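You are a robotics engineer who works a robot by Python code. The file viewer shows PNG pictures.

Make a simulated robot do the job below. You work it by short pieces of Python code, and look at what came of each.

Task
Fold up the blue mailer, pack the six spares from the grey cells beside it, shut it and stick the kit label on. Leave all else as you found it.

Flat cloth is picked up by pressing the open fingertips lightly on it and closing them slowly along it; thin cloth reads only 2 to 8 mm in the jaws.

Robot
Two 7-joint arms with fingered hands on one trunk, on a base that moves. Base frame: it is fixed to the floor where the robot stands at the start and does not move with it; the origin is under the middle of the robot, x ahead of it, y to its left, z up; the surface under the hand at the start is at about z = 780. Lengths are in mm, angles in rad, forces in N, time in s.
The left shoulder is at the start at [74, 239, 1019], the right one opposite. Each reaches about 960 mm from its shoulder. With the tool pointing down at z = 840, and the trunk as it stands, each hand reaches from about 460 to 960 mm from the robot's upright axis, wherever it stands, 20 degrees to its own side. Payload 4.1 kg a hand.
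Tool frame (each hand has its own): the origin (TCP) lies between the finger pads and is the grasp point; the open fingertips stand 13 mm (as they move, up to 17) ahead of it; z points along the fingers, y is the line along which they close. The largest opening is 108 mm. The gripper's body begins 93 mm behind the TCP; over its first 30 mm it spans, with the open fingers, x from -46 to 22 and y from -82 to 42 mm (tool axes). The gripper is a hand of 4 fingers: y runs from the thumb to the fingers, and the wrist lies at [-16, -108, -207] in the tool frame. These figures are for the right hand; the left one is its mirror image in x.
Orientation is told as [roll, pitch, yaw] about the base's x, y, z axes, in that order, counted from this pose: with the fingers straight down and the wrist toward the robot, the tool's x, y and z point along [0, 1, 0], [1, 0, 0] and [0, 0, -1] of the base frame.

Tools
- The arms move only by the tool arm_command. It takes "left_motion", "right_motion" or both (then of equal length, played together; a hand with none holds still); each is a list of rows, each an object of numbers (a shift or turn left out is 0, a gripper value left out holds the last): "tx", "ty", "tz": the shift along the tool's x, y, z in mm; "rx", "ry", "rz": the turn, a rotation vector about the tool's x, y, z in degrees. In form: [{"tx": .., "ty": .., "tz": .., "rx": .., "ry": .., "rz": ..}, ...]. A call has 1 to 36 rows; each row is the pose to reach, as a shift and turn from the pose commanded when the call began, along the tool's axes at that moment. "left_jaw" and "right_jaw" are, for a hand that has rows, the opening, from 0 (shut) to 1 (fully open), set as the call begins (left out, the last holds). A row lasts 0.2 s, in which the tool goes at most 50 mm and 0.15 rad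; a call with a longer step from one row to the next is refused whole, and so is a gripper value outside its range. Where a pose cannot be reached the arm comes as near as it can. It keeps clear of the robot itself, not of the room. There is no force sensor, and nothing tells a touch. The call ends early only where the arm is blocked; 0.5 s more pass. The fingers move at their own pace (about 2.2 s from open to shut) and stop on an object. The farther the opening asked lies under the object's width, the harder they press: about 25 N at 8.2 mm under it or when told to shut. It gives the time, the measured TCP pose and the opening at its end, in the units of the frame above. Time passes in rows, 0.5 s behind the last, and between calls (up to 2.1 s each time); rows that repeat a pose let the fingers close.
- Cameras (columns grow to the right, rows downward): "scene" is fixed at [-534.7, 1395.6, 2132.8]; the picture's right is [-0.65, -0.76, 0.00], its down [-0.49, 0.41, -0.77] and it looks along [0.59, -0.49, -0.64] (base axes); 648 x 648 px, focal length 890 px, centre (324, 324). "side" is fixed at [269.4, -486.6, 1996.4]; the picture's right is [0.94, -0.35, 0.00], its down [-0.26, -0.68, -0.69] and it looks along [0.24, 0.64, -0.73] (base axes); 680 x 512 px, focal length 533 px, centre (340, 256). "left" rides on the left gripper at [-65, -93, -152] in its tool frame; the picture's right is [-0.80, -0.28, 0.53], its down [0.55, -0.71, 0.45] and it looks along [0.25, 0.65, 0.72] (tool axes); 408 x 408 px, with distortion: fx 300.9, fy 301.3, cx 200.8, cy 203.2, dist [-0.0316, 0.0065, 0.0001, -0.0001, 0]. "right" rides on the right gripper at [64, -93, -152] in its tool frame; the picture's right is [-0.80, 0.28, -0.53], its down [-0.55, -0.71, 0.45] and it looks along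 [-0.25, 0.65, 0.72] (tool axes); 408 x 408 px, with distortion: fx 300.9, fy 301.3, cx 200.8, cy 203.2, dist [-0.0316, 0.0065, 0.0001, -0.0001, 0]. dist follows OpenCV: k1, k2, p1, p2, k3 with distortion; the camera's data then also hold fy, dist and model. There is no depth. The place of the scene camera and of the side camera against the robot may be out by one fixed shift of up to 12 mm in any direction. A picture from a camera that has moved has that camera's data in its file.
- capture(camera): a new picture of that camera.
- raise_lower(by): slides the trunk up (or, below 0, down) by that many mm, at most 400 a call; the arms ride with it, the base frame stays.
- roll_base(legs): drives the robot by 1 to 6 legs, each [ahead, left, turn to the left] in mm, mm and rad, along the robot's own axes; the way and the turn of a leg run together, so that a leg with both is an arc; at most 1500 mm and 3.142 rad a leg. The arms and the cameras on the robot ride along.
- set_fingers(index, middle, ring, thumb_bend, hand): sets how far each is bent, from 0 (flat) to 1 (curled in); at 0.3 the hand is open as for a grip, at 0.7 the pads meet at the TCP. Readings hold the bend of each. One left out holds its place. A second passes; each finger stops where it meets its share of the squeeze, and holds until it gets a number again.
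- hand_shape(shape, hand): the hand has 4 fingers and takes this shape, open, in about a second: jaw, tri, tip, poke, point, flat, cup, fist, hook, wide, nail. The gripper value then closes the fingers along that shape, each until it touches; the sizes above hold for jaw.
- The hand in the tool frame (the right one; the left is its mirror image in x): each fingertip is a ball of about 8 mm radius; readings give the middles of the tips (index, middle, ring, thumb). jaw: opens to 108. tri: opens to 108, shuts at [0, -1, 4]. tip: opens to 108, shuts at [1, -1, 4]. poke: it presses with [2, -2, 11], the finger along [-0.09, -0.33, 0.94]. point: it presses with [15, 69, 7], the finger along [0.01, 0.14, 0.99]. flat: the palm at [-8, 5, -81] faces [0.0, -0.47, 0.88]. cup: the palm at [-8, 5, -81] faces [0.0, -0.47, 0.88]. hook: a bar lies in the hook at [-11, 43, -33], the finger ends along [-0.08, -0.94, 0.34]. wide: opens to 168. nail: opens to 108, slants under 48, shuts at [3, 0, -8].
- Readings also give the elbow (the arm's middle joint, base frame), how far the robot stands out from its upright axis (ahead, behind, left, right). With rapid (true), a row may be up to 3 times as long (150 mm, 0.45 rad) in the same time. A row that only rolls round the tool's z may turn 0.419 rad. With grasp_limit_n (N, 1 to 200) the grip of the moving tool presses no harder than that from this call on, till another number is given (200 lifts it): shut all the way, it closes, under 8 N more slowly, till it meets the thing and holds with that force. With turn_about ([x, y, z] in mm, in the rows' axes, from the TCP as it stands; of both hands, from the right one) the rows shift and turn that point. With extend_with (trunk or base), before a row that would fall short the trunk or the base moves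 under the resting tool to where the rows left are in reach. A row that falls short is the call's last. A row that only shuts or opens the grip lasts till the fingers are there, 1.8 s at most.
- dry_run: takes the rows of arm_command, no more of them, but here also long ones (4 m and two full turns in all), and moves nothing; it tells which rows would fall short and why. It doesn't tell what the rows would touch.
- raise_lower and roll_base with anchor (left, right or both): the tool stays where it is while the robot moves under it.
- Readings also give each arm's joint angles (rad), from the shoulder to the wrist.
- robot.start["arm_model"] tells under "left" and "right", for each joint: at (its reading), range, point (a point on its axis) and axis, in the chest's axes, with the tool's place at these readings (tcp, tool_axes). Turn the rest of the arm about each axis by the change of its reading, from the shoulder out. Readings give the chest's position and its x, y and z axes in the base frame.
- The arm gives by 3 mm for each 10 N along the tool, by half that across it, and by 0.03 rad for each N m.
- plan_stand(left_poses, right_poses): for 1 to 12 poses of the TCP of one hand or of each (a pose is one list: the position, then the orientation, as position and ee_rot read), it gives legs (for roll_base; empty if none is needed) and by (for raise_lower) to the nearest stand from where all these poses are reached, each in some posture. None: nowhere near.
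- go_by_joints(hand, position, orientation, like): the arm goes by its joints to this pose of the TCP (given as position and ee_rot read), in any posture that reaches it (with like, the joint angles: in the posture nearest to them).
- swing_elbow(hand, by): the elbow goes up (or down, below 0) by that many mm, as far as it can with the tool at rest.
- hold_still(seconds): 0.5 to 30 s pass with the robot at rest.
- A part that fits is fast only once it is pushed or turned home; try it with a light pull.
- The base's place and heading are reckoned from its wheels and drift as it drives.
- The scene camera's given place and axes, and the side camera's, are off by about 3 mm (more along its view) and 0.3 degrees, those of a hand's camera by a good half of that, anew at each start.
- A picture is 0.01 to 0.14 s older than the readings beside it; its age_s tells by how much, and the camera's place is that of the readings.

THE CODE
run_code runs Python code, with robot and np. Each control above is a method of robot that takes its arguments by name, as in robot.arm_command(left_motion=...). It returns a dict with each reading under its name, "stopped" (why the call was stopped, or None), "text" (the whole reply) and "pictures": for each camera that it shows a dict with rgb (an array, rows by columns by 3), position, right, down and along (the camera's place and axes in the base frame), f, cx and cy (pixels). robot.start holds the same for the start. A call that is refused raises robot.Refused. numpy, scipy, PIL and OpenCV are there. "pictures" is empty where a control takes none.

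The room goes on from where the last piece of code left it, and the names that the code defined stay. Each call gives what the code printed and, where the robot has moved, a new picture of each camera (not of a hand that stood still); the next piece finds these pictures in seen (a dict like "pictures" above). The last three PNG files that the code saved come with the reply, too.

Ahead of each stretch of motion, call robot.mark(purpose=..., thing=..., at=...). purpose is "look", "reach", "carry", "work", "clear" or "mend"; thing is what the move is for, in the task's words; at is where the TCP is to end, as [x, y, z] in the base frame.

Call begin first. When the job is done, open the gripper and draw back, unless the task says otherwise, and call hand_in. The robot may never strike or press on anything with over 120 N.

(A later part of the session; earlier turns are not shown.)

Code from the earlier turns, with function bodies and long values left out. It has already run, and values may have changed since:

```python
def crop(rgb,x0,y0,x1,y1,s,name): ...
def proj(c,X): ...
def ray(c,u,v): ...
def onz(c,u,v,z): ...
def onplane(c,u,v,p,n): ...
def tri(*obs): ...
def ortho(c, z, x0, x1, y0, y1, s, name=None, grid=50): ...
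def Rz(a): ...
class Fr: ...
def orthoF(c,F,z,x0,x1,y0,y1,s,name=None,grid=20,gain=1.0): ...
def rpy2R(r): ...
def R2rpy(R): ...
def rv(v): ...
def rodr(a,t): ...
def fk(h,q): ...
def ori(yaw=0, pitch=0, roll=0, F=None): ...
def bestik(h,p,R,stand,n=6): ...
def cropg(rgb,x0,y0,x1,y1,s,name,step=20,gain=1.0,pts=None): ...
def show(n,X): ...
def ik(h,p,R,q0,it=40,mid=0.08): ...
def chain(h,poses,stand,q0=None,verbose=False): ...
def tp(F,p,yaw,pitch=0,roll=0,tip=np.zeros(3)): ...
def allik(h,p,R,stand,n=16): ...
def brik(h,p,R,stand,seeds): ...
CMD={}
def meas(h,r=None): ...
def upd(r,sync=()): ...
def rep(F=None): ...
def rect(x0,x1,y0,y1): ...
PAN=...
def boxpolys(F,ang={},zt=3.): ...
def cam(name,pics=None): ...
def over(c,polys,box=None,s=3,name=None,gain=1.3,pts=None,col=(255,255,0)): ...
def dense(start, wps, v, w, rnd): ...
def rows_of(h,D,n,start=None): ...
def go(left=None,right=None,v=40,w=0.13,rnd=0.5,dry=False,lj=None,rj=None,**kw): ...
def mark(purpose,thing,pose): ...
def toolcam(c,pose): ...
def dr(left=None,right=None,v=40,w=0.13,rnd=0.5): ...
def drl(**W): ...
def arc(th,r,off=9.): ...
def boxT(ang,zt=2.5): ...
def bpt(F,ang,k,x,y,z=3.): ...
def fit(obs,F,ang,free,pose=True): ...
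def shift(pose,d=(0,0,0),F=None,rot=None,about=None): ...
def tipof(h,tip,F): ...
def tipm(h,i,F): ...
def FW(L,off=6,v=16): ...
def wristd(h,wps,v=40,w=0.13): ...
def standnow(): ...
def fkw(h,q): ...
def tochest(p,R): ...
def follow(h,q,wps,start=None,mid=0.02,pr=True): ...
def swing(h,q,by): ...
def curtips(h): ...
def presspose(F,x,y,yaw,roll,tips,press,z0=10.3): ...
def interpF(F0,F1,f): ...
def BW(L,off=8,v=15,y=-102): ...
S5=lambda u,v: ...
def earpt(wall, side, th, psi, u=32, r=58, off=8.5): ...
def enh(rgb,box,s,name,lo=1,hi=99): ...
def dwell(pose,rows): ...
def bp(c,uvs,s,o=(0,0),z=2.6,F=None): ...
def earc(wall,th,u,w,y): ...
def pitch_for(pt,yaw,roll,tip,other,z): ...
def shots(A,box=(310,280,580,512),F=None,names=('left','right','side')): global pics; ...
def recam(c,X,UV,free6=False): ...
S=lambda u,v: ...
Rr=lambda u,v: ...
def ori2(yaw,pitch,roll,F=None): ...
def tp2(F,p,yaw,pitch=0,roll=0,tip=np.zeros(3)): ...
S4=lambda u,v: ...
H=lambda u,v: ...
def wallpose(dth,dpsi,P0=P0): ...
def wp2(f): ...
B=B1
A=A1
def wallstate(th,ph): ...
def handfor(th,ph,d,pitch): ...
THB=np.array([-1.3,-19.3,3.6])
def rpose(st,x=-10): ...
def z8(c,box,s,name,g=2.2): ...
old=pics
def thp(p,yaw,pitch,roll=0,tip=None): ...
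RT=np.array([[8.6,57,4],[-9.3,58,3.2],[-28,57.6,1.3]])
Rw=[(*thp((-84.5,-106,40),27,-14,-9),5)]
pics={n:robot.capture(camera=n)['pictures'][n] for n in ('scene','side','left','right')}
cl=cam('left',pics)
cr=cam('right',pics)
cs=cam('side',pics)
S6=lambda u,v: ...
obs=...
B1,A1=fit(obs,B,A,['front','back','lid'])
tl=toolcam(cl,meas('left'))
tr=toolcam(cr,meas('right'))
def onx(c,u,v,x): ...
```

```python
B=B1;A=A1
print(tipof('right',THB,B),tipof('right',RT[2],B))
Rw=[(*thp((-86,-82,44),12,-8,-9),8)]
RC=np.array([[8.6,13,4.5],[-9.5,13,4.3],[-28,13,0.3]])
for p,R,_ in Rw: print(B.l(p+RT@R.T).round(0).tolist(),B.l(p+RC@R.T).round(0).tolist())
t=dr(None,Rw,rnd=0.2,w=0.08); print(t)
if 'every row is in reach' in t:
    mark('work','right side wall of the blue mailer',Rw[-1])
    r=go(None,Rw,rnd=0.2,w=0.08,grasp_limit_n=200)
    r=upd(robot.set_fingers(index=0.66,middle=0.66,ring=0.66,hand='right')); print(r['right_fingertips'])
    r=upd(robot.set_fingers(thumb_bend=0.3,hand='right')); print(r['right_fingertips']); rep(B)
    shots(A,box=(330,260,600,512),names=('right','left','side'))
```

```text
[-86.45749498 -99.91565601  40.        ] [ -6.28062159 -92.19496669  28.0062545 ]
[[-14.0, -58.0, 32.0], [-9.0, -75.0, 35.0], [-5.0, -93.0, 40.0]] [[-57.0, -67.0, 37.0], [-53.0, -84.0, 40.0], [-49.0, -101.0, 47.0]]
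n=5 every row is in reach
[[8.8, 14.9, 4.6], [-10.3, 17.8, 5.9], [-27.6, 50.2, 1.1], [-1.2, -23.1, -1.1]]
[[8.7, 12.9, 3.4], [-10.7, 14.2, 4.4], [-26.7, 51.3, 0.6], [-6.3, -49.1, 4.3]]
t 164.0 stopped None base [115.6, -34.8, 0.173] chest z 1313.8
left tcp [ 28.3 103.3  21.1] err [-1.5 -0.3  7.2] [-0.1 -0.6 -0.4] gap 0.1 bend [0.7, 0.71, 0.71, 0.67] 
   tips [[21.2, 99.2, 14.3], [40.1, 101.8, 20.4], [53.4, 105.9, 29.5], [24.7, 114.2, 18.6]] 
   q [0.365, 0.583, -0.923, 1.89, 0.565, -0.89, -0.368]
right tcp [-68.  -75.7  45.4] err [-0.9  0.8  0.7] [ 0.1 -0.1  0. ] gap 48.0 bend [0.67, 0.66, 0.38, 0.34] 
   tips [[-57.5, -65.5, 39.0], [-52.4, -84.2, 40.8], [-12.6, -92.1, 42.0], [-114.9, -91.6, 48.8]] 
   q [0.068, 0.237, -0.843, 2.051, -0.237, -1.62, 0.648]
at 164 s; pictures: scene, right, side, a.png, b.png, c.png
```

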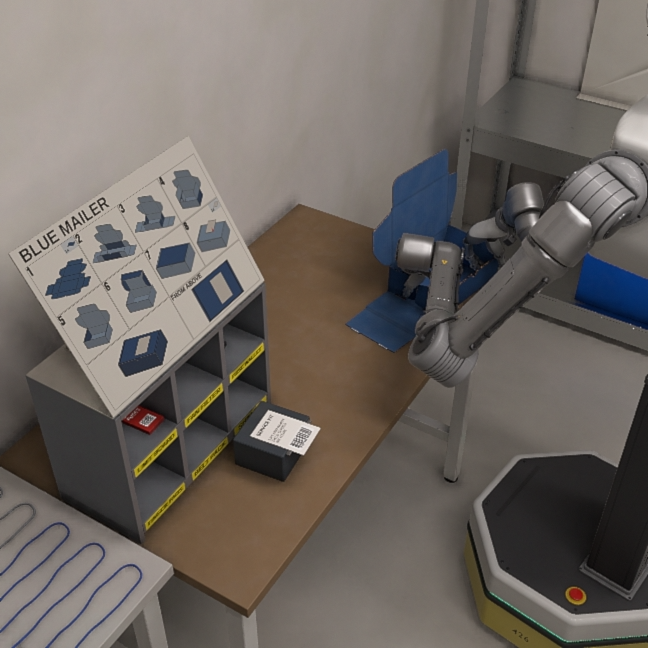

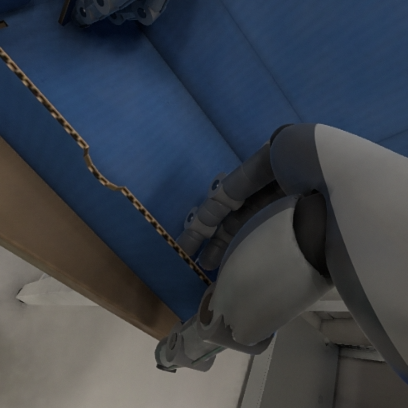

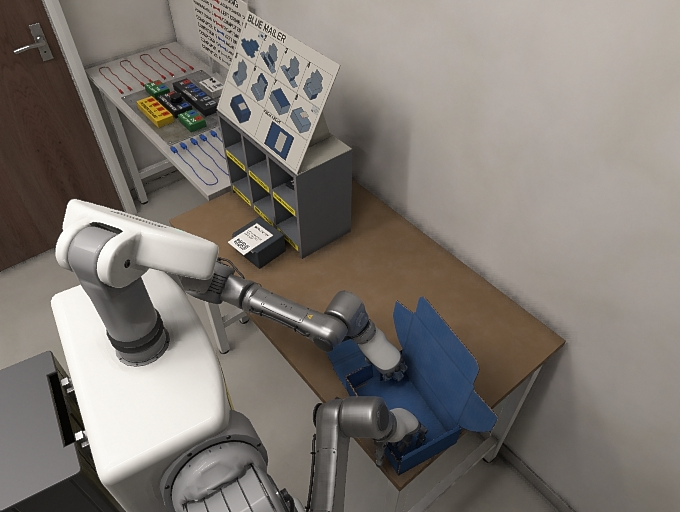

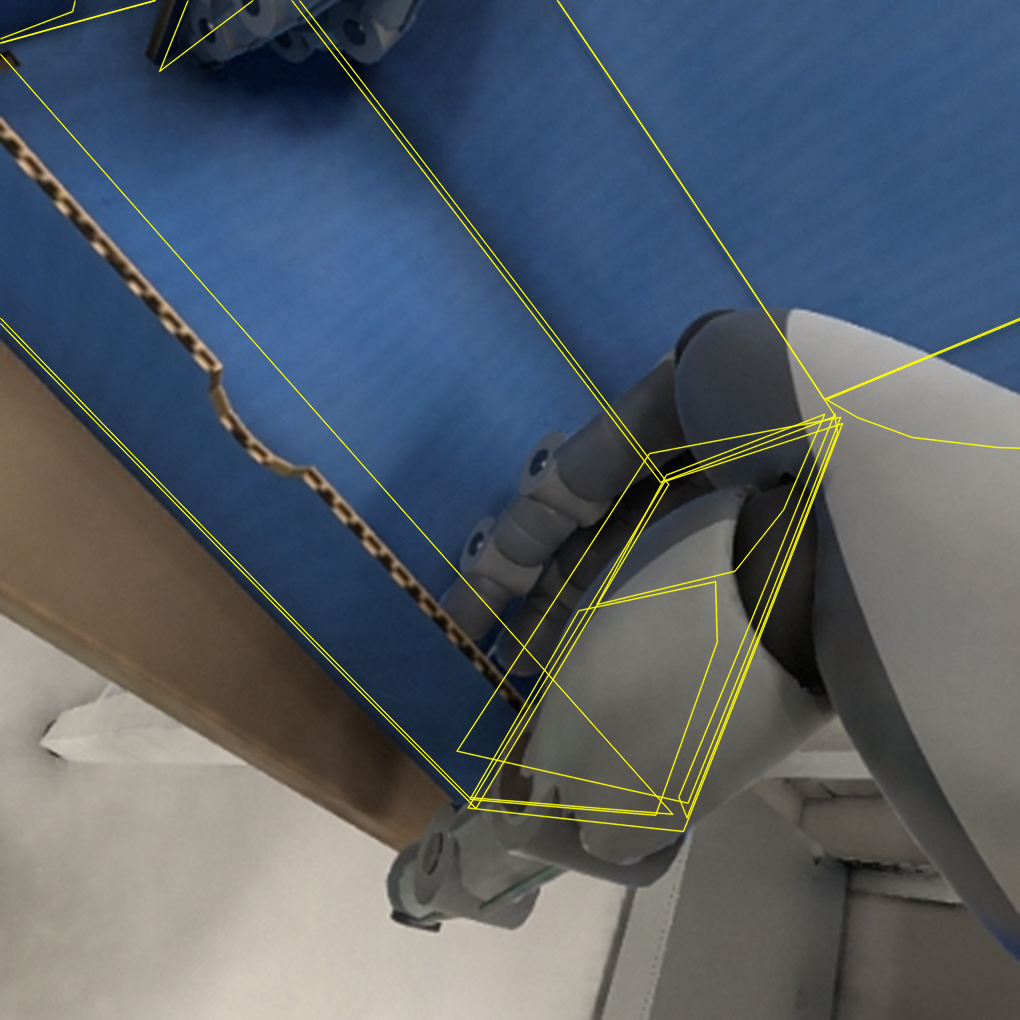

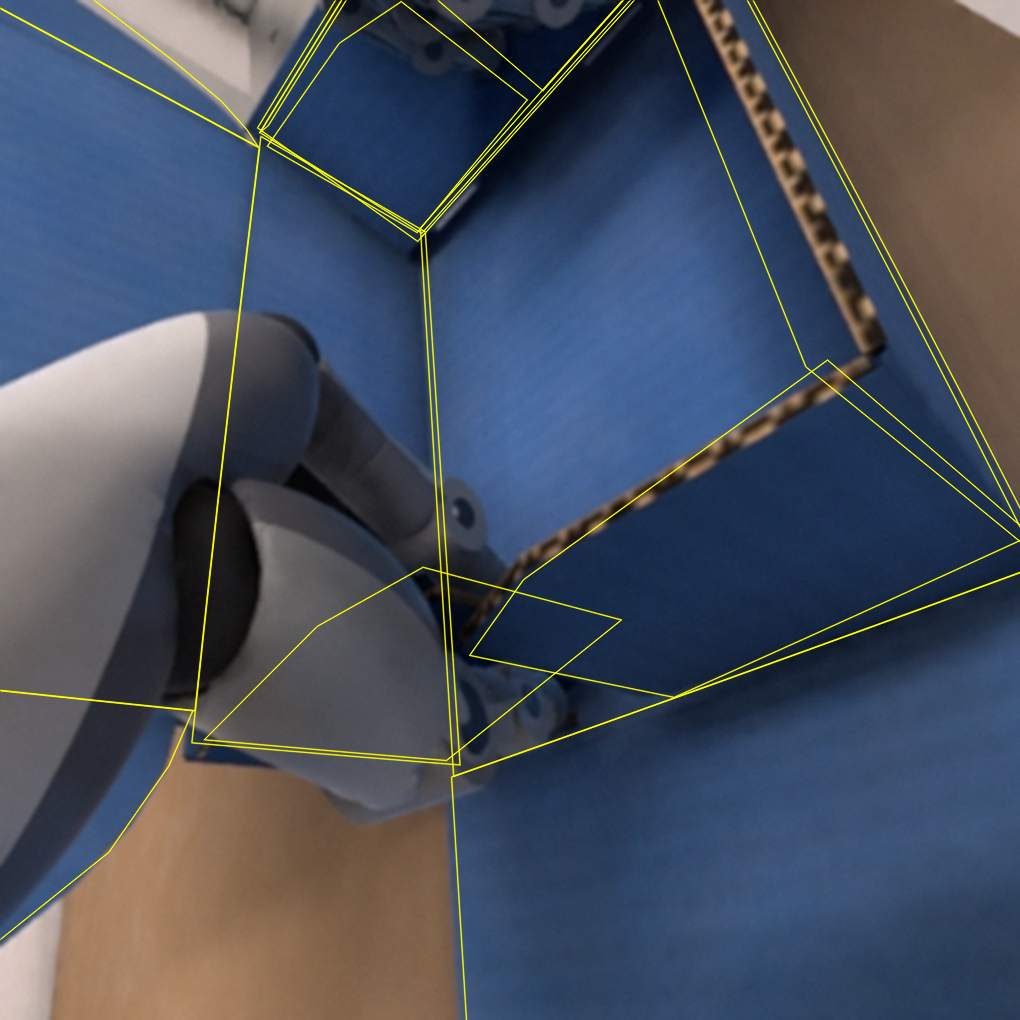

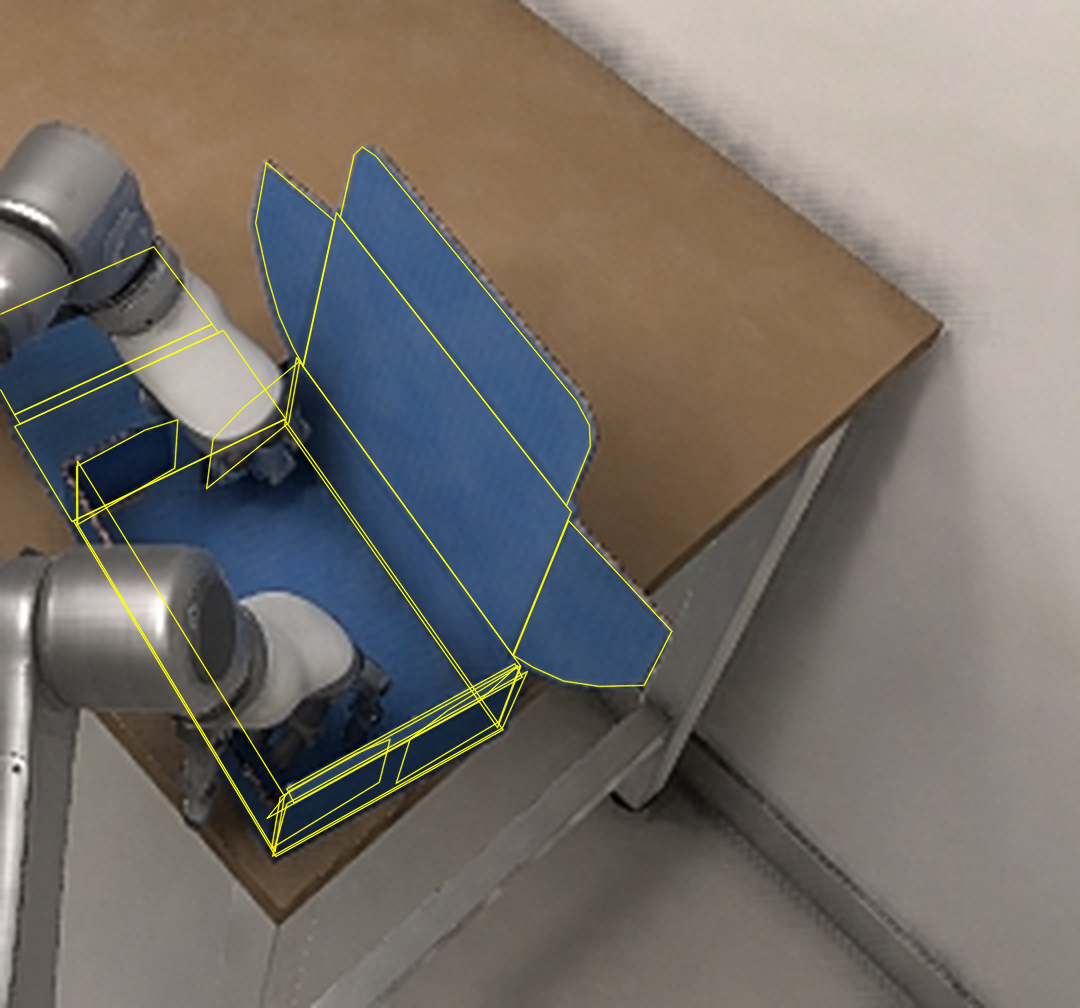

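```python
MT=np.array([-10.5,14,4.4])
W=[((-52,-92,41),25,-7,-9,10),((-50,-96,40),45,-6,-6,10),((-44,-97,37),65,-4,2,10),((-36,-98,34),82,-1,14,10),((-30,-99,32),90,3,27,10)]
Rw=[(*thp(p,y,pt,ro,MT),v) for p,y,pt,ro,v in W]
for p,R,_ in Rw: print(B.l(p+RC@R.T).round(0).tolist(),'thumb',B.l(p+R@[-7,-61,2]).round(0),'palm edge',B.l(p+R@[-46,0,-83]).round(0),'wrist',B.l(p+R@[-16,-108,-207]).round(0))
t=dr(None,Rw,rnd=0.4,w=0.11); print(t)
if 'every row is in reach' in t:
    mark('work','right side wall of the blue mailer',Rw[-1])
    r=go(None,Rw,rnd=0.4,w=0.11); print(r['right_fingertips']); rep(B)
    shots(dict(A,front=81),box=(330,260,600,512),names=('right','left','side'))
```

```text
[[-61.0, -75.0, 38.0], [-53.0, -91.0, 41.0], [-45.0, -107.0, 48.0]] thumb [-121. -119.   52.] palm edge [ -46. -113.  134.] wrist [-151. -105.  264.]
[[-64.0, -83.0, 38.0], [-51.0, -96.0, 40.0], [-38.0, -108.0, 46.0]] thumb [-106. -145.   50.] palm edge [ -35. -118.  132.] wrist [-133. -154.  262.]
[[-62.0, -90.0, 38.0], [-45.0, -97.0, 37.0], [-28.0, -105.0, 41.0]] thumb [ -78. -163.   45.] palm edge [ -12. -120.  124.] wrist [ -77. -199.  256.]
[[-55.0, -96.0, 39.0], [-37.0, -99.0, 34.0], [-18.0, -101.0, 34.0]] thumb [ -49. -172.   38.] palm edge [  17. -118.  110.] wrist [   4. -223.  240.]
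[[-47.0, -100.0, 41.0], [-31.0, -100.0, 32.0], [-13.0, -100.0, 28.0]] thumb [ -34. -174.   32.] palm edge [  41. -118.   93.] wrist [  68. -232.  212.]
n=17 every row is in reach
[[7.6, 13.0, 3.9], [-9.4, 11.4, 4.7], [-26.7, 51.3, 0.6], [-6.3, -48.3, 4.6]]
t 167.9 stopped None base [115.6, -34.8, 0.173] chest z 1314.1
left tcp [ 28.3 103.2  21. ] err [-1.5 -0.4  7.1] [-0.2 -0.6 -0.2] gap 0.1 bend [0.7, 0.71, 0.71, 0.67] 
   tips [[21.2, 99.1, 14.2], [40.0, 101.7, 20.3], [53.4, 105.9, 29.4], [25.1, 114.0, 17.6]] 
   q [0.363, 0.583, -0.923, 1.892, 0.562, -0.892, -0.367]
right tcp [ -38.8 -112.5   38.4] err [-1.1  0.7 -1.6] [ 0.2 -0.1 -0.1] gap 47.8 bend [0.66, 0.67, 0.38, 0.34] 
   tips [[-47.0, -99.3, 39.0], [-32.3, -100.9, 30.5], [-14.0, -61.2, 28.3], [-36.5, -160.5, 29.0]] 
   q [0.527, 0.682, -0.787, 1.662, 1.644, -1.306, -0.672]
at 168 s; pictures: scene, right, side, a.png, b.png, c.png
```

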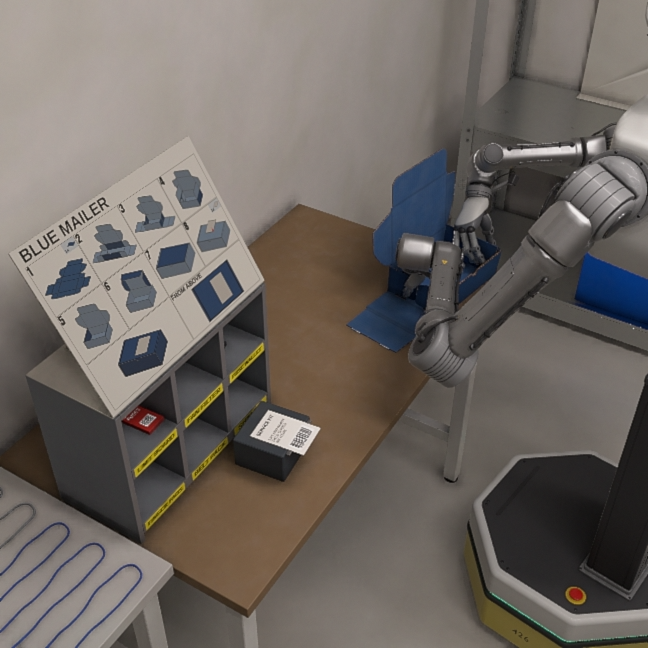

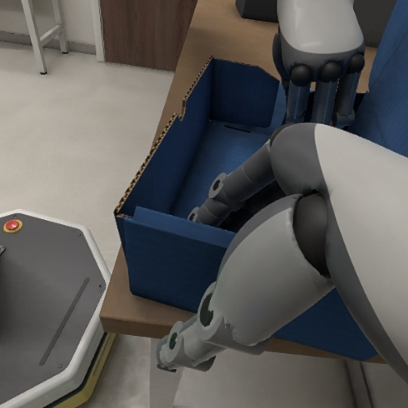

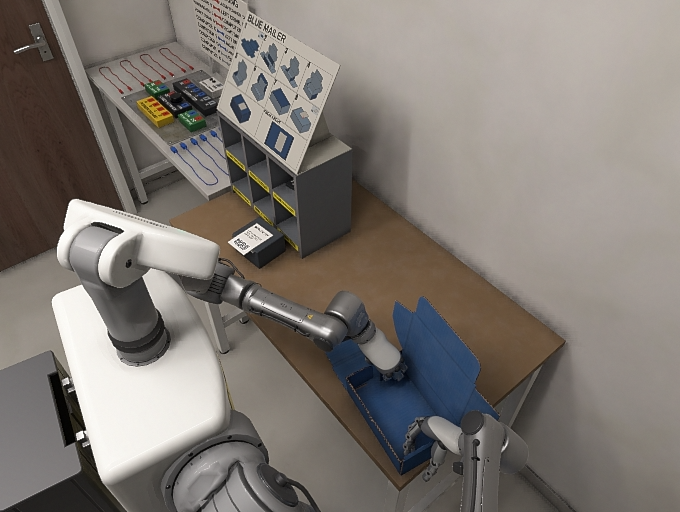

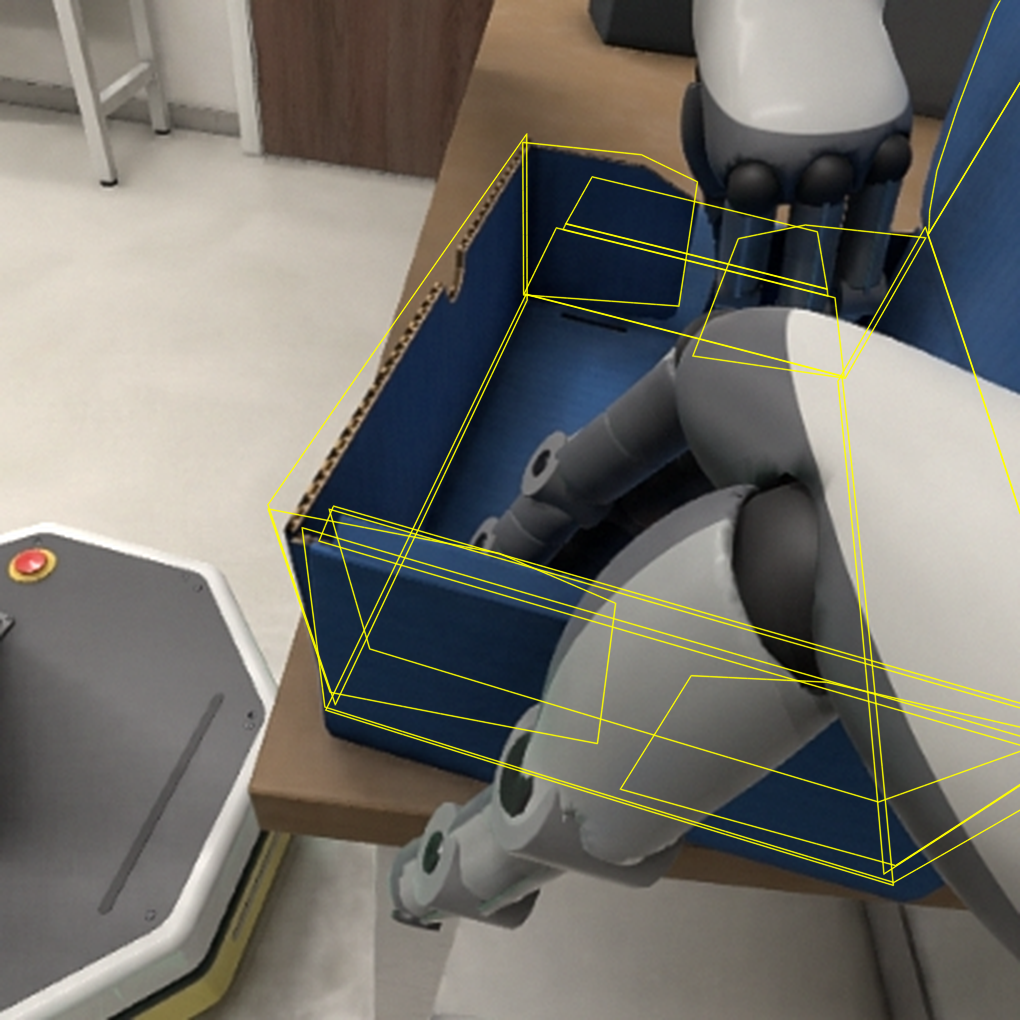

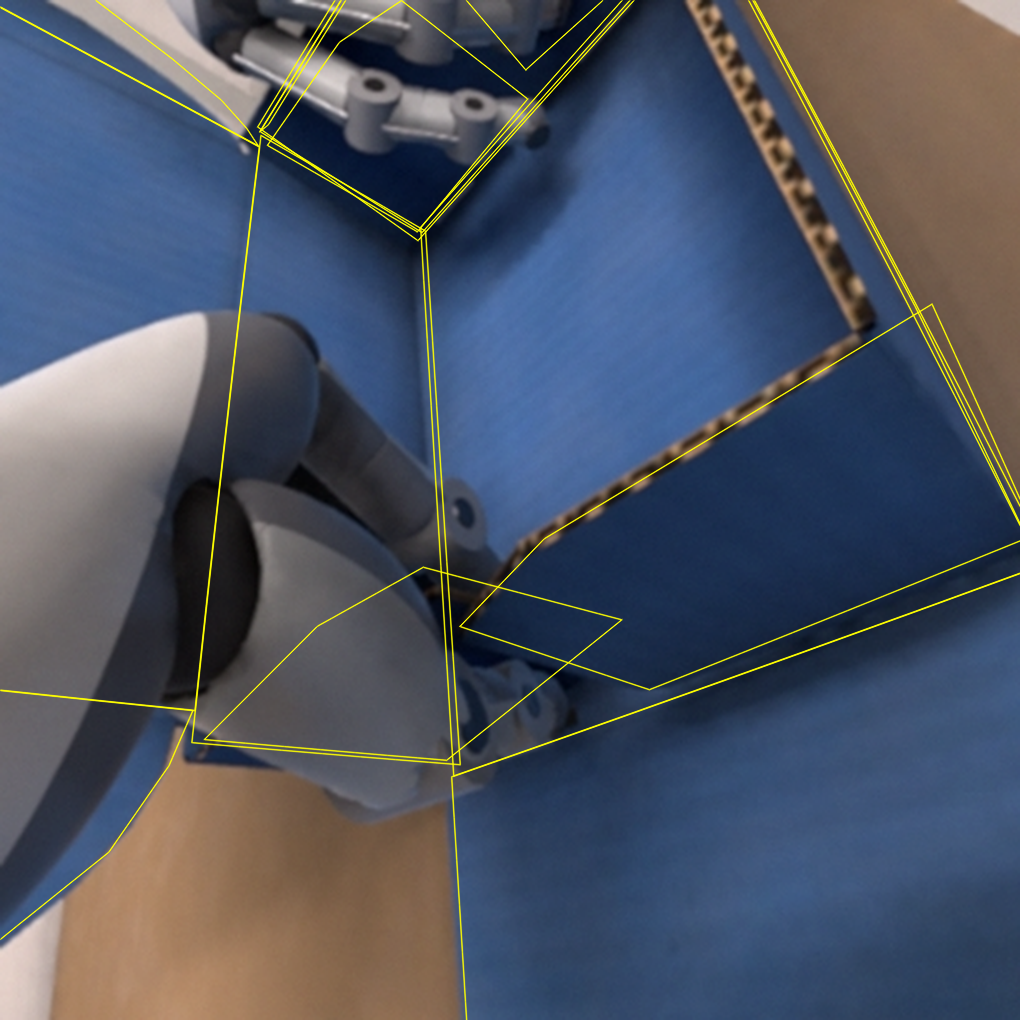

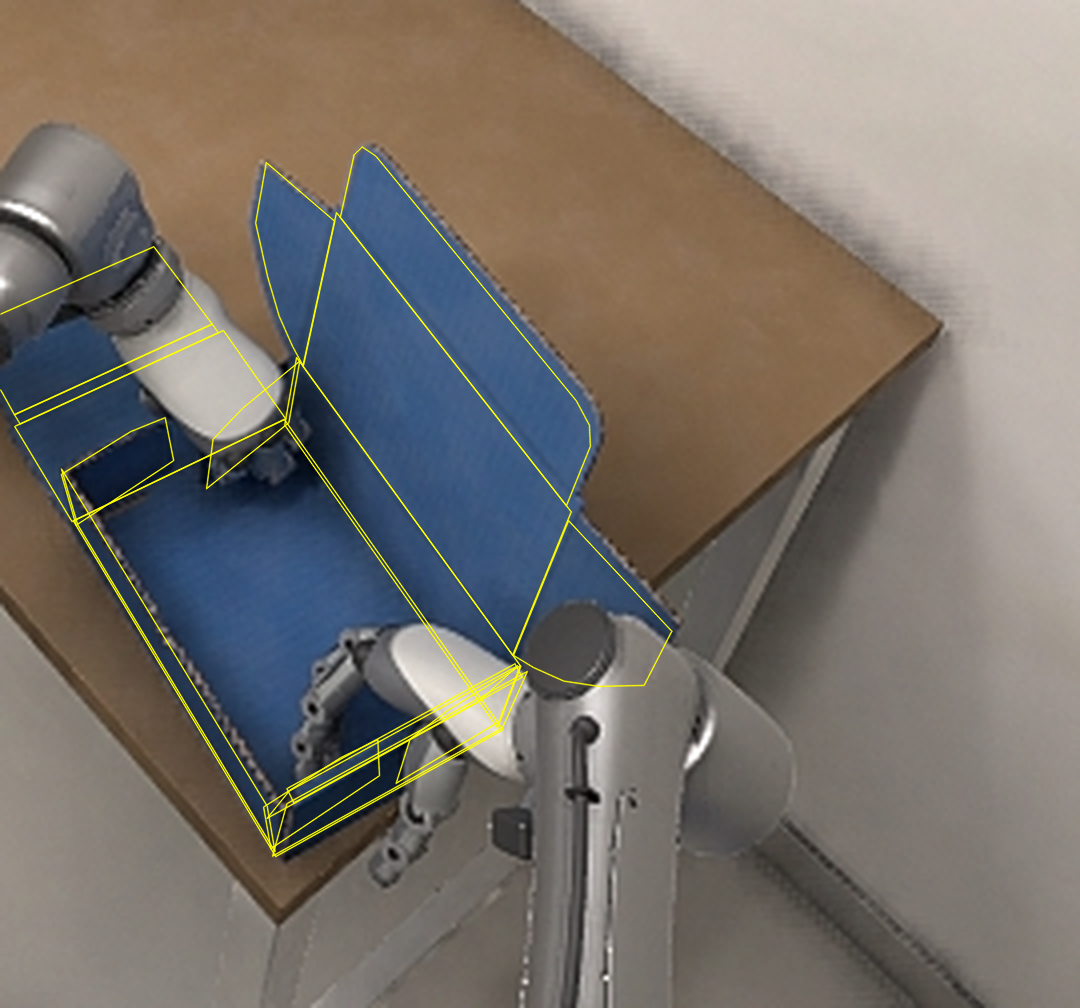

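```python
rep(B)
print({k:(v[0],v[1],v[2],v[3]) for k,v in PAN.items() if k in('outR','spR','inR','efR','ebR','front','back','floor','lid','flR','tuck')})
shots(A)
```

```text
t 167.9 stopped None base [115.6, -34.8, 0.173] chest z 1314.1
left tcp [ 28.3 103.2  21. ] err [-1.5 -0.4  7.1] [-0.2 -0.6 -0.2] gap 0.1 bend [0.7, 0.71, 0.71, 0.67] 
   tips [[21.2, 99.1, 14.2], [40.0, 101.7, 20.3], [53.4, 105.9, 29.4], [25.1, 114.0, 17.6]] 
   q [0.363, 0.583, -0.923, 1.892, 0.562, -0.892, -0.367]
right tcp [ -38.8 -112.5   38.4] err [-1.1  0.7 -1.6] [ 0.2 -0.1 -0.1] gap 47.8 bend [0.66, 0.67, 0.38, 0.34] 
   tips [[-47.0, -99.3, 39.0], [-32.3, -100.9, 30.5], [-14.0, -61.2, 28.3], [-36.5, -160.5, 29.0]] 
   q [0.527, 0.682, -0.787, 1.662, 1.644, -1.306, -0.672]
{'floor': (None, None, None, [(-79, -119.5), (79, -119.5), (79, 119.5), (-79, 119.5)]), 'front': ('floor', (-79, 0), (0, 1), [(-157, -116.5), (-79, -116.5), (-79, 116.5), (-157, 116.5)]), 'back': ('floor', (79, 0), (0, -1), [(79, -116.5), (157.5, -116.5), (157.5, 116.5), (79, 116.5)]), 'lid': ('back', (157.5, 0), (0, -1), [(157.5, -109), (312, -109), (312, 109), (157.5, 109)]), 'tuck': ('lid', (312, 0), (0, -1), [(312, -105), (368, -105), (380, -100), (385, -88), (385, 88), (380, 100), (368, 105), (312, 105)]), 'efR': ('front', (0, -116.5), (-1, 0), [(-82.5, -116.5), (-82.5, -191.5), (-141, -191.5), (-151, -167), (-154, -116.5)]), 'ebR': ('back', (0, -116.5), (-1, 0), [(82.5, -116.5), (82.5, -191.5), (141, -191.5), (151, -167), (154, -116.5)]), 'outR': ('floor', (0, -119.5), (-1, 0), [(-80, -119.5), (80, -119.5), (80, -198), (-80, -198)]), 'spR': ('outR', (0, -198), (-1, 0), [(-76, -198), (76, -198), (76, -206), (-76, -206)]), 'inR': ('spR', (0, -206), (-1, 0), [(-76, -206), (-73.5, -281), (73.5, -281), (76, -206)]), 'flR':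 ('lid', (0, -109), (-1, 0), [(158, -109), (162, -122), (172, -140), (192, -158), (223, -178.5), (282, -178.5), (304, -109)])}
at 168 s; pictures: a.png, b.png, c.png
```

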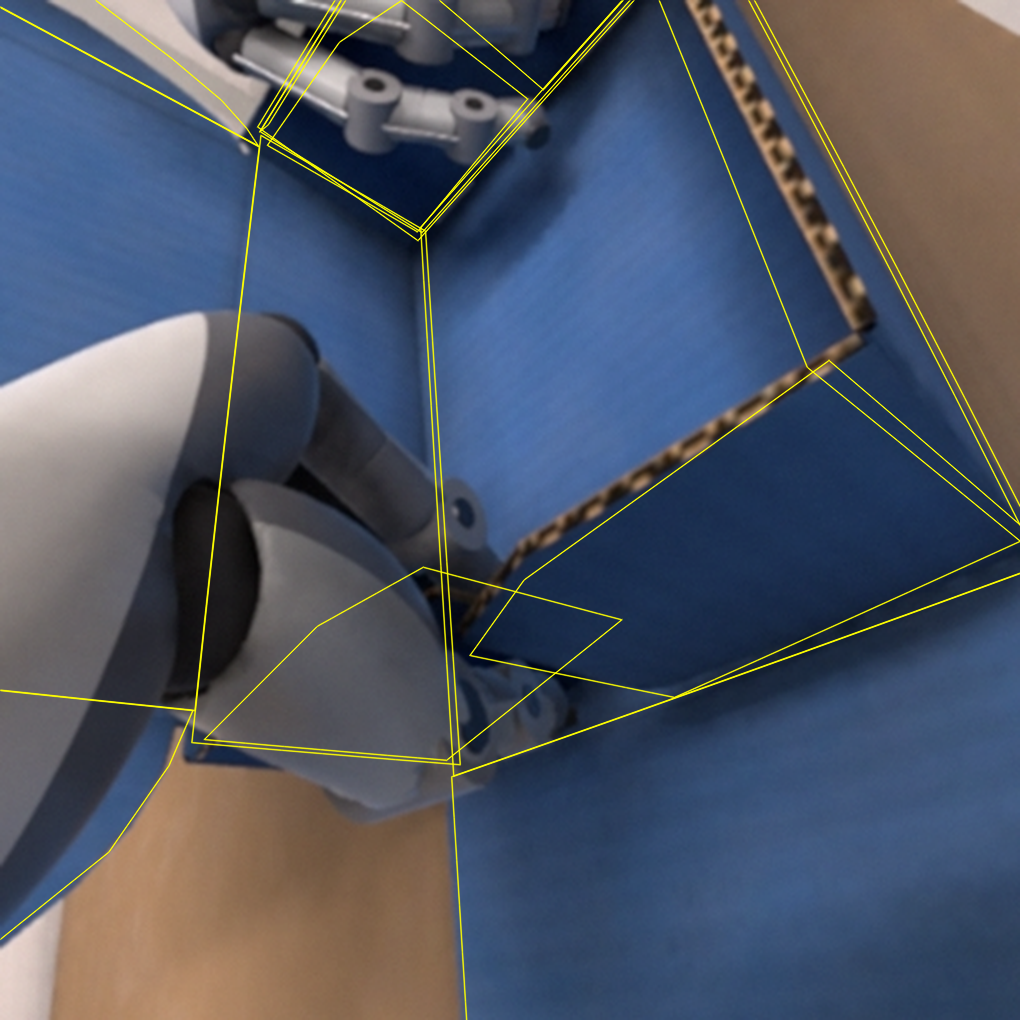

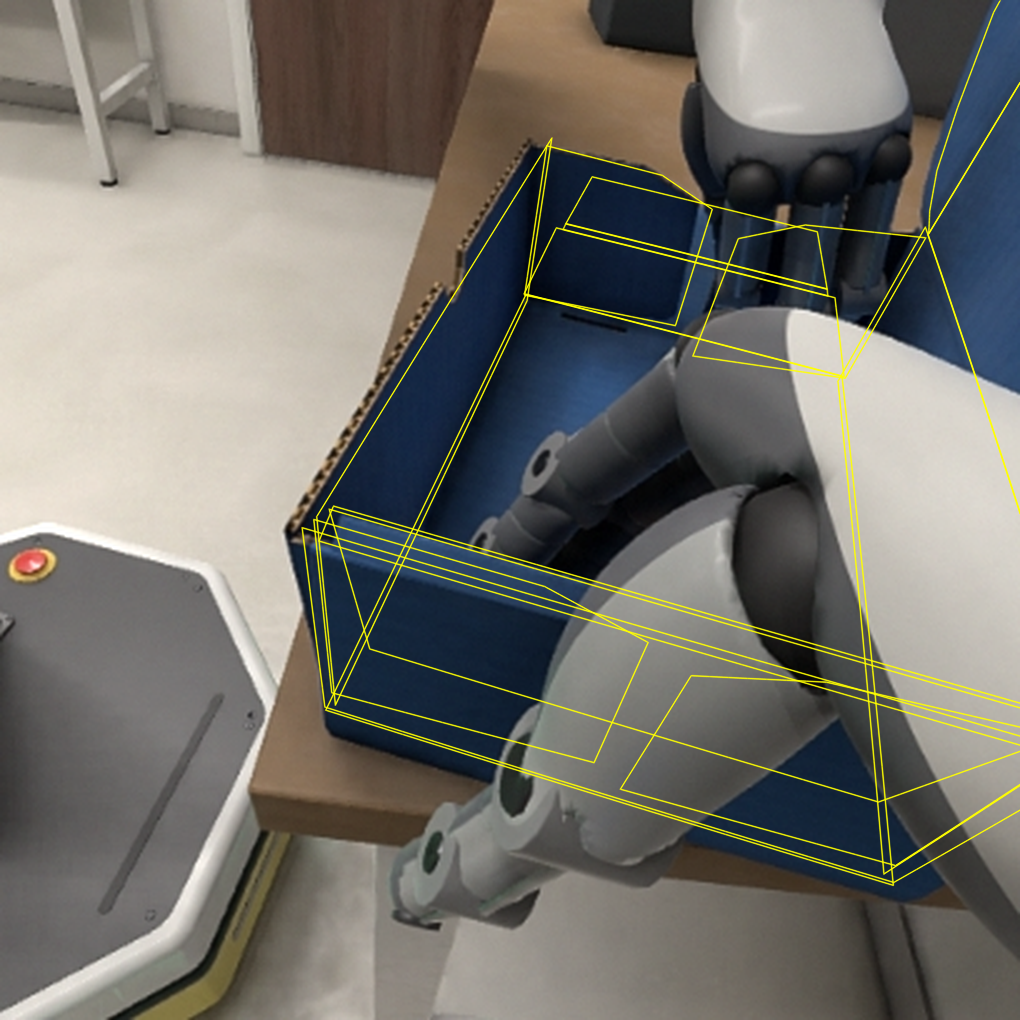

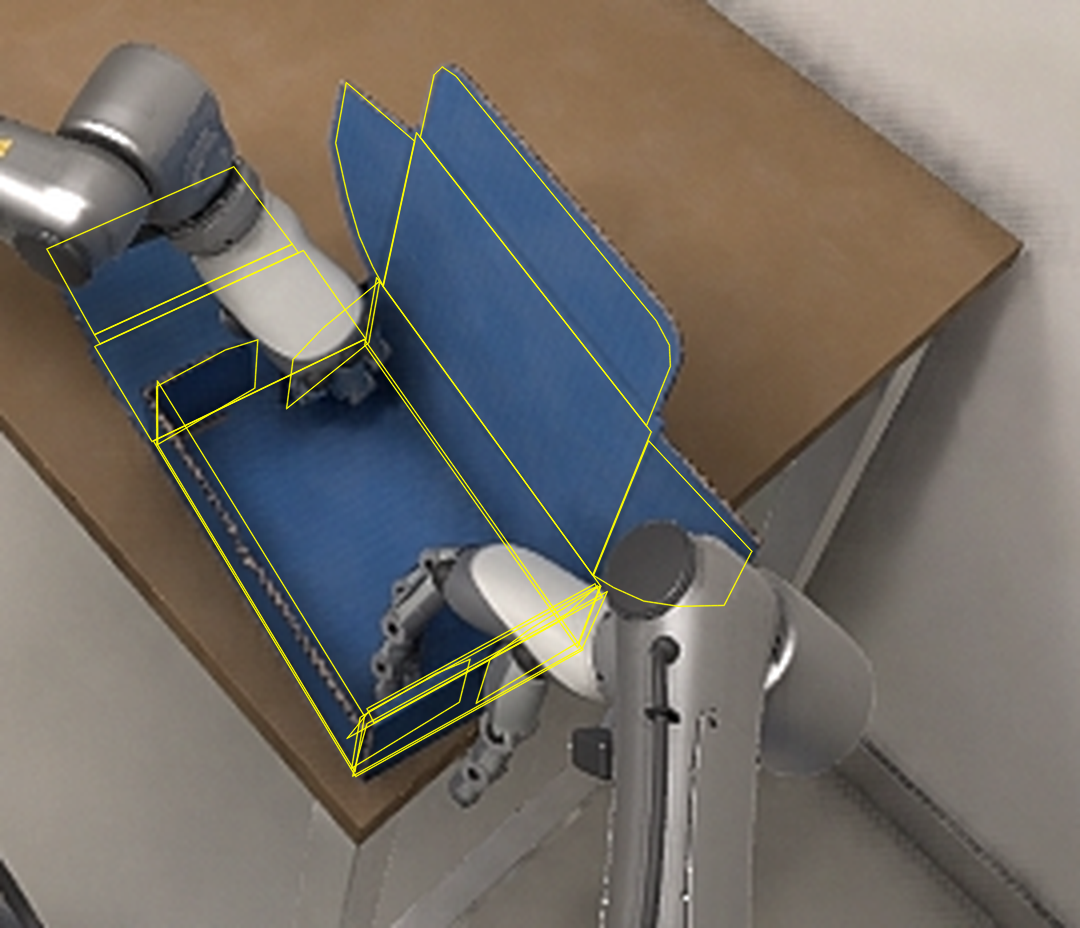

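```python
H=lambda u,v: np.array([u,v])/2.5
S=lambda u,v: np.array([310+u/4,280+v/4])
cl,cr,cs=cam('left',pics),cam('right',pics),cam('side',pics)
obs=[(cr,'floor',(-79,-121.5,0),H(331,735)),
     (cr,'floor',(79,-121.5,0),H(908,897)),
     (cr,'front',(-157,-116.5,1.3),H(289,533)),
     (cr,'front',(-157,116.5,1.3),H(533,143)),
     (cs,'floor',(-79,-121.5,0),S(362,778)),
     (cs,'front',(-157,116.5,1.3),S(148,389)),
     (cs,'floor',(-79,119.5,3),S(154,442)),
     (cl,'floor',(79,119.5,3),H(446,770)),
     (cl,'front',(-157,116.5,1.3),H(868,331)),
]
G,a=fit(obs,B,A,['front'])
z8(cl,(130,0,280,130),7,'a.png',2.0)
over(cr,boxpolys(G,a),None,2.5,'b.png')
over(cs,boxpolys(G,a),(310,280,580,512),4,'c.png')
```

```text
Fr(625.1,26.8,7.79,780.0) {'front': 83.6, 'efL': 85.9, 'efR': 92.0, 'back': 89.2, 'flR': -16.8, 'lid': -1.6, 'ebR': 88.1, 'flL': 0.0, 'ebL': 103.0, 'tuck': 0.0, 'outR': 88.0, 'spR': 70.0, 'inR': 100.0} res [1.1, -1.0, -1.3, 2.1, 0.3, -4.2, 0.6, -2.5, 1.1, 1.1, 0.3, -0.2, 1.3, -0.2, 0.9, 1.7, -0.5, -3.3]
at 168 s; pictures: a.png, b.png, c.png
```

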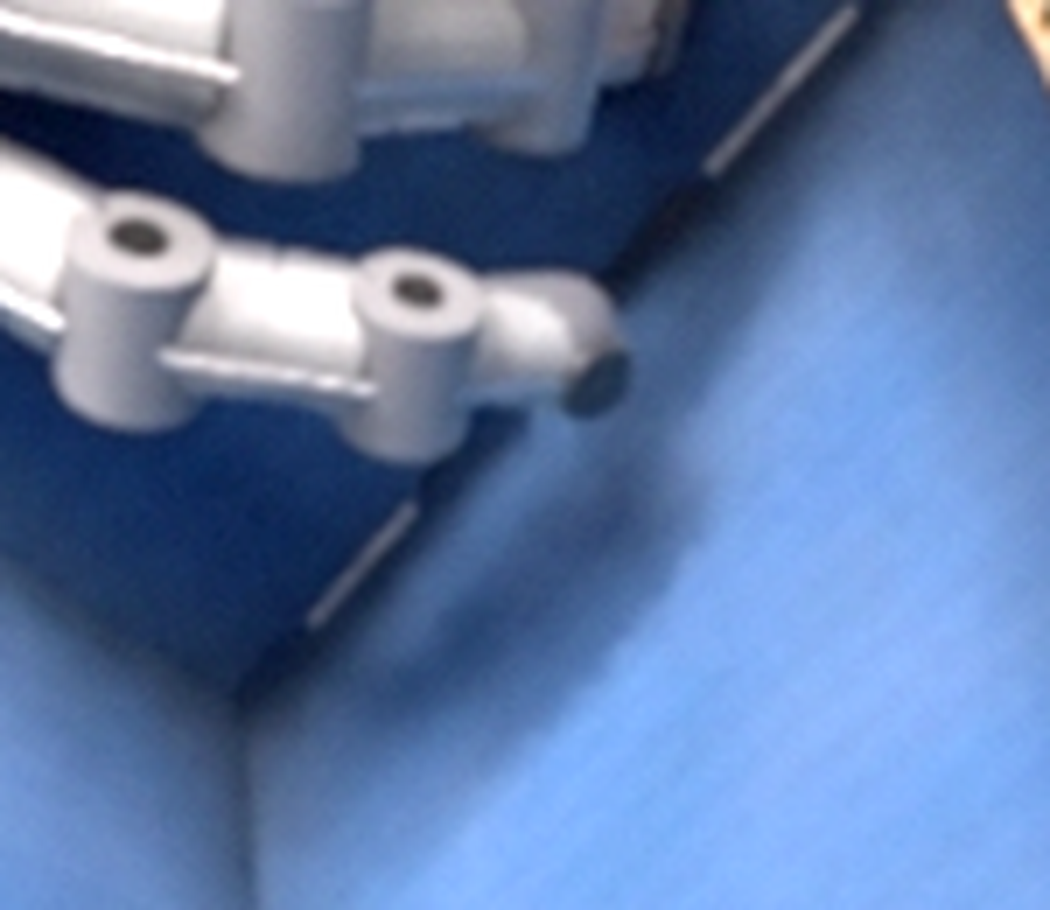

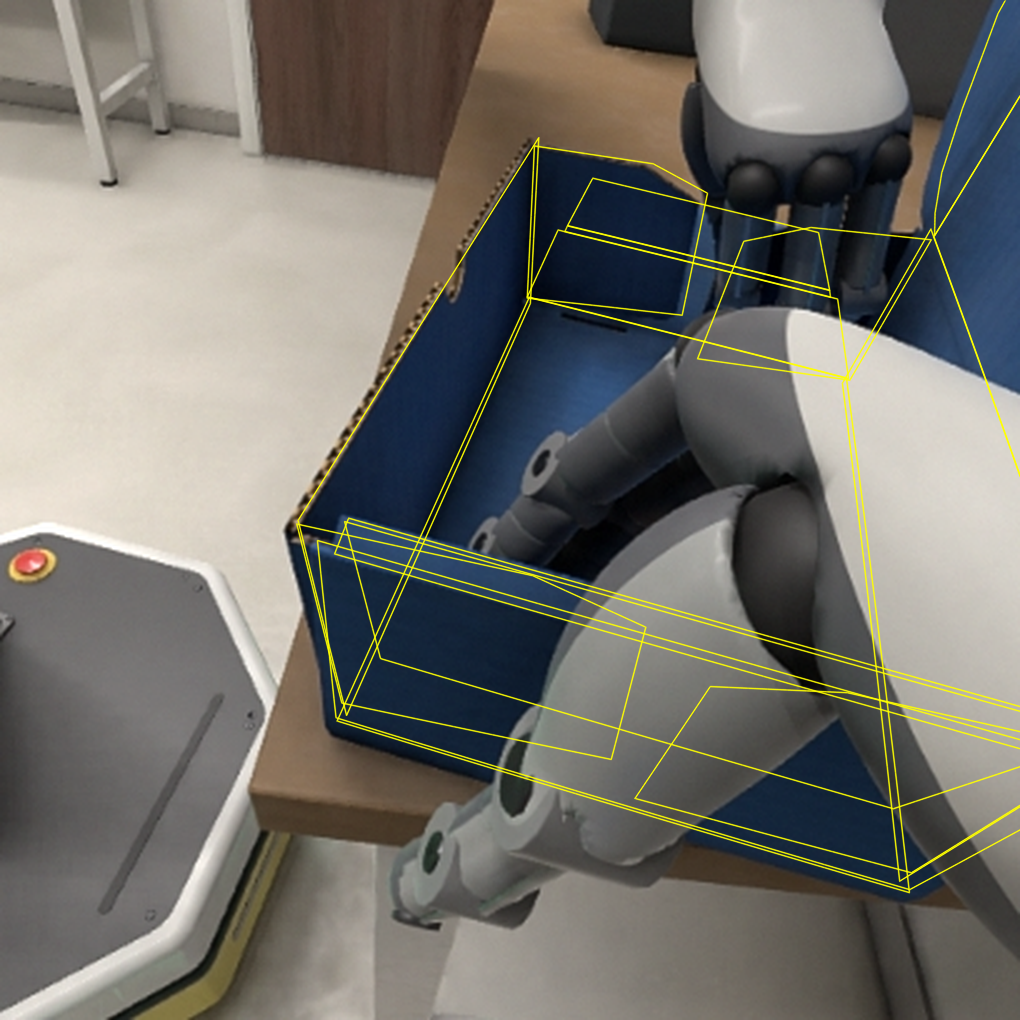

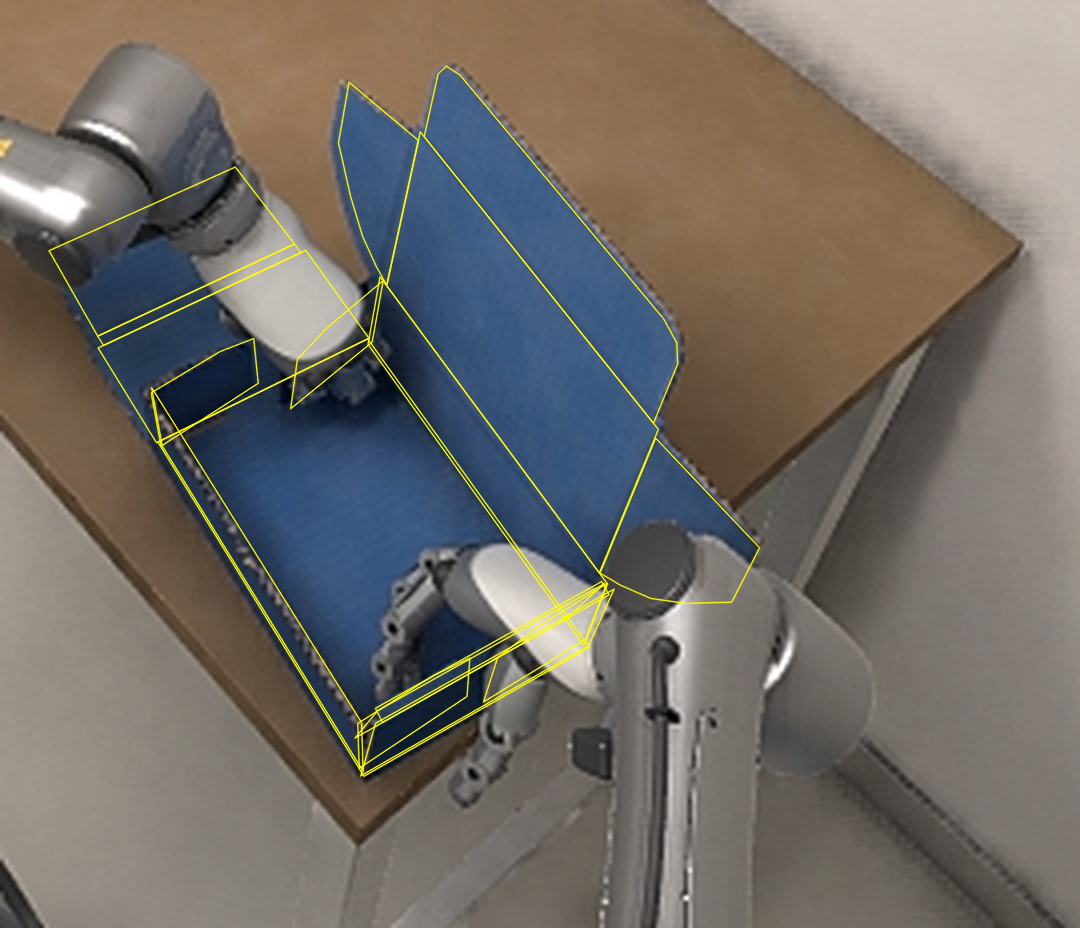

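```python
B=Fr(624.3,25.3,7.8); A=a
print('cmd in new B',B.l(CMD['right'][0]), 'left',B.l(CMD['left'][0]))
P1=tp2(B,(-42,-115.5,38.5),90,2,29)
P2=tp2(B,(-42,-115.5,24),90,2,29)
for P in (P1,P2):
    print([B.l(P[0]+P[1]@np.array(q)).round(1).tolist() for q in [(-28,13,0),(-46,0,-83),(9,13,4),(1,-14,3)]])
mark('work','right side wall of the blue mailer',P2)
r=go(right=[(P1[0],P1[1],2.0),dwell(P1,6),(P2[0],P2[1],3.5),dwell(P2,1)],rj=0,grasp_limit_n=12,rnd=0)
rep(B)
shots(A)
z8(cam('left',pics),(130,0,280,130),7,'c.png',2.0)
```

```text
cmd in new B [ -40.83424015 -110.13398089   40.02911264] left [ 28.57974101 106.04042453  13.94900772]
[[-17.3, -102.5, 25.3], [38.4, -118.4, 88.7], [-51.6, -102.4, 39.8], [-44.6, -129.4, 35.9]]
[[-17.3, -102.5, 10.8], [38.4, -118.4, 74.2], [-51.6, -102.4, 25.3], [-44.6, -129.4, 21.4]]
t 171.2 stopped None base [115.5, -34.8, 0.173] chest z 1314.1
left tcp [ 27.1 105.7  20.8] err [-1.5 -0.3  6.9] [-0.1 -0.5 -0.3] gap 0.1 bend [0.7, 0.71, 0.71, 0.67] 
   tips [[19.9, 101.6, 14.0], [38.8, 104.1, 20.1], [52.9, 108.3, 30.0], [24.0, 116.5, 17.4]] 
   q [0.363, 0.583, -0.923, 1.89, 0.564, -0.892, -0.368]
right tcp [ -41.6 -114.5   24.9] err [0.4 1.  0.9] [ 0.3 -0.  -0. ] gap 13.2 bend [0.67, 0.66, 0.65, 0.65] 
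   tips [[-51.5, -102.7, 26.1], [-35.3, -100.1, 17.4], [-17.8, -98.2, 12.2], [-41.9, -127.4, 22.2]] 
   q [0.539, 0.66, -0.803, 1.59, 1.658, -1.337, -0.709]
at 171 s; pictures: scene, right, side, a.png, b.png, c.png
```

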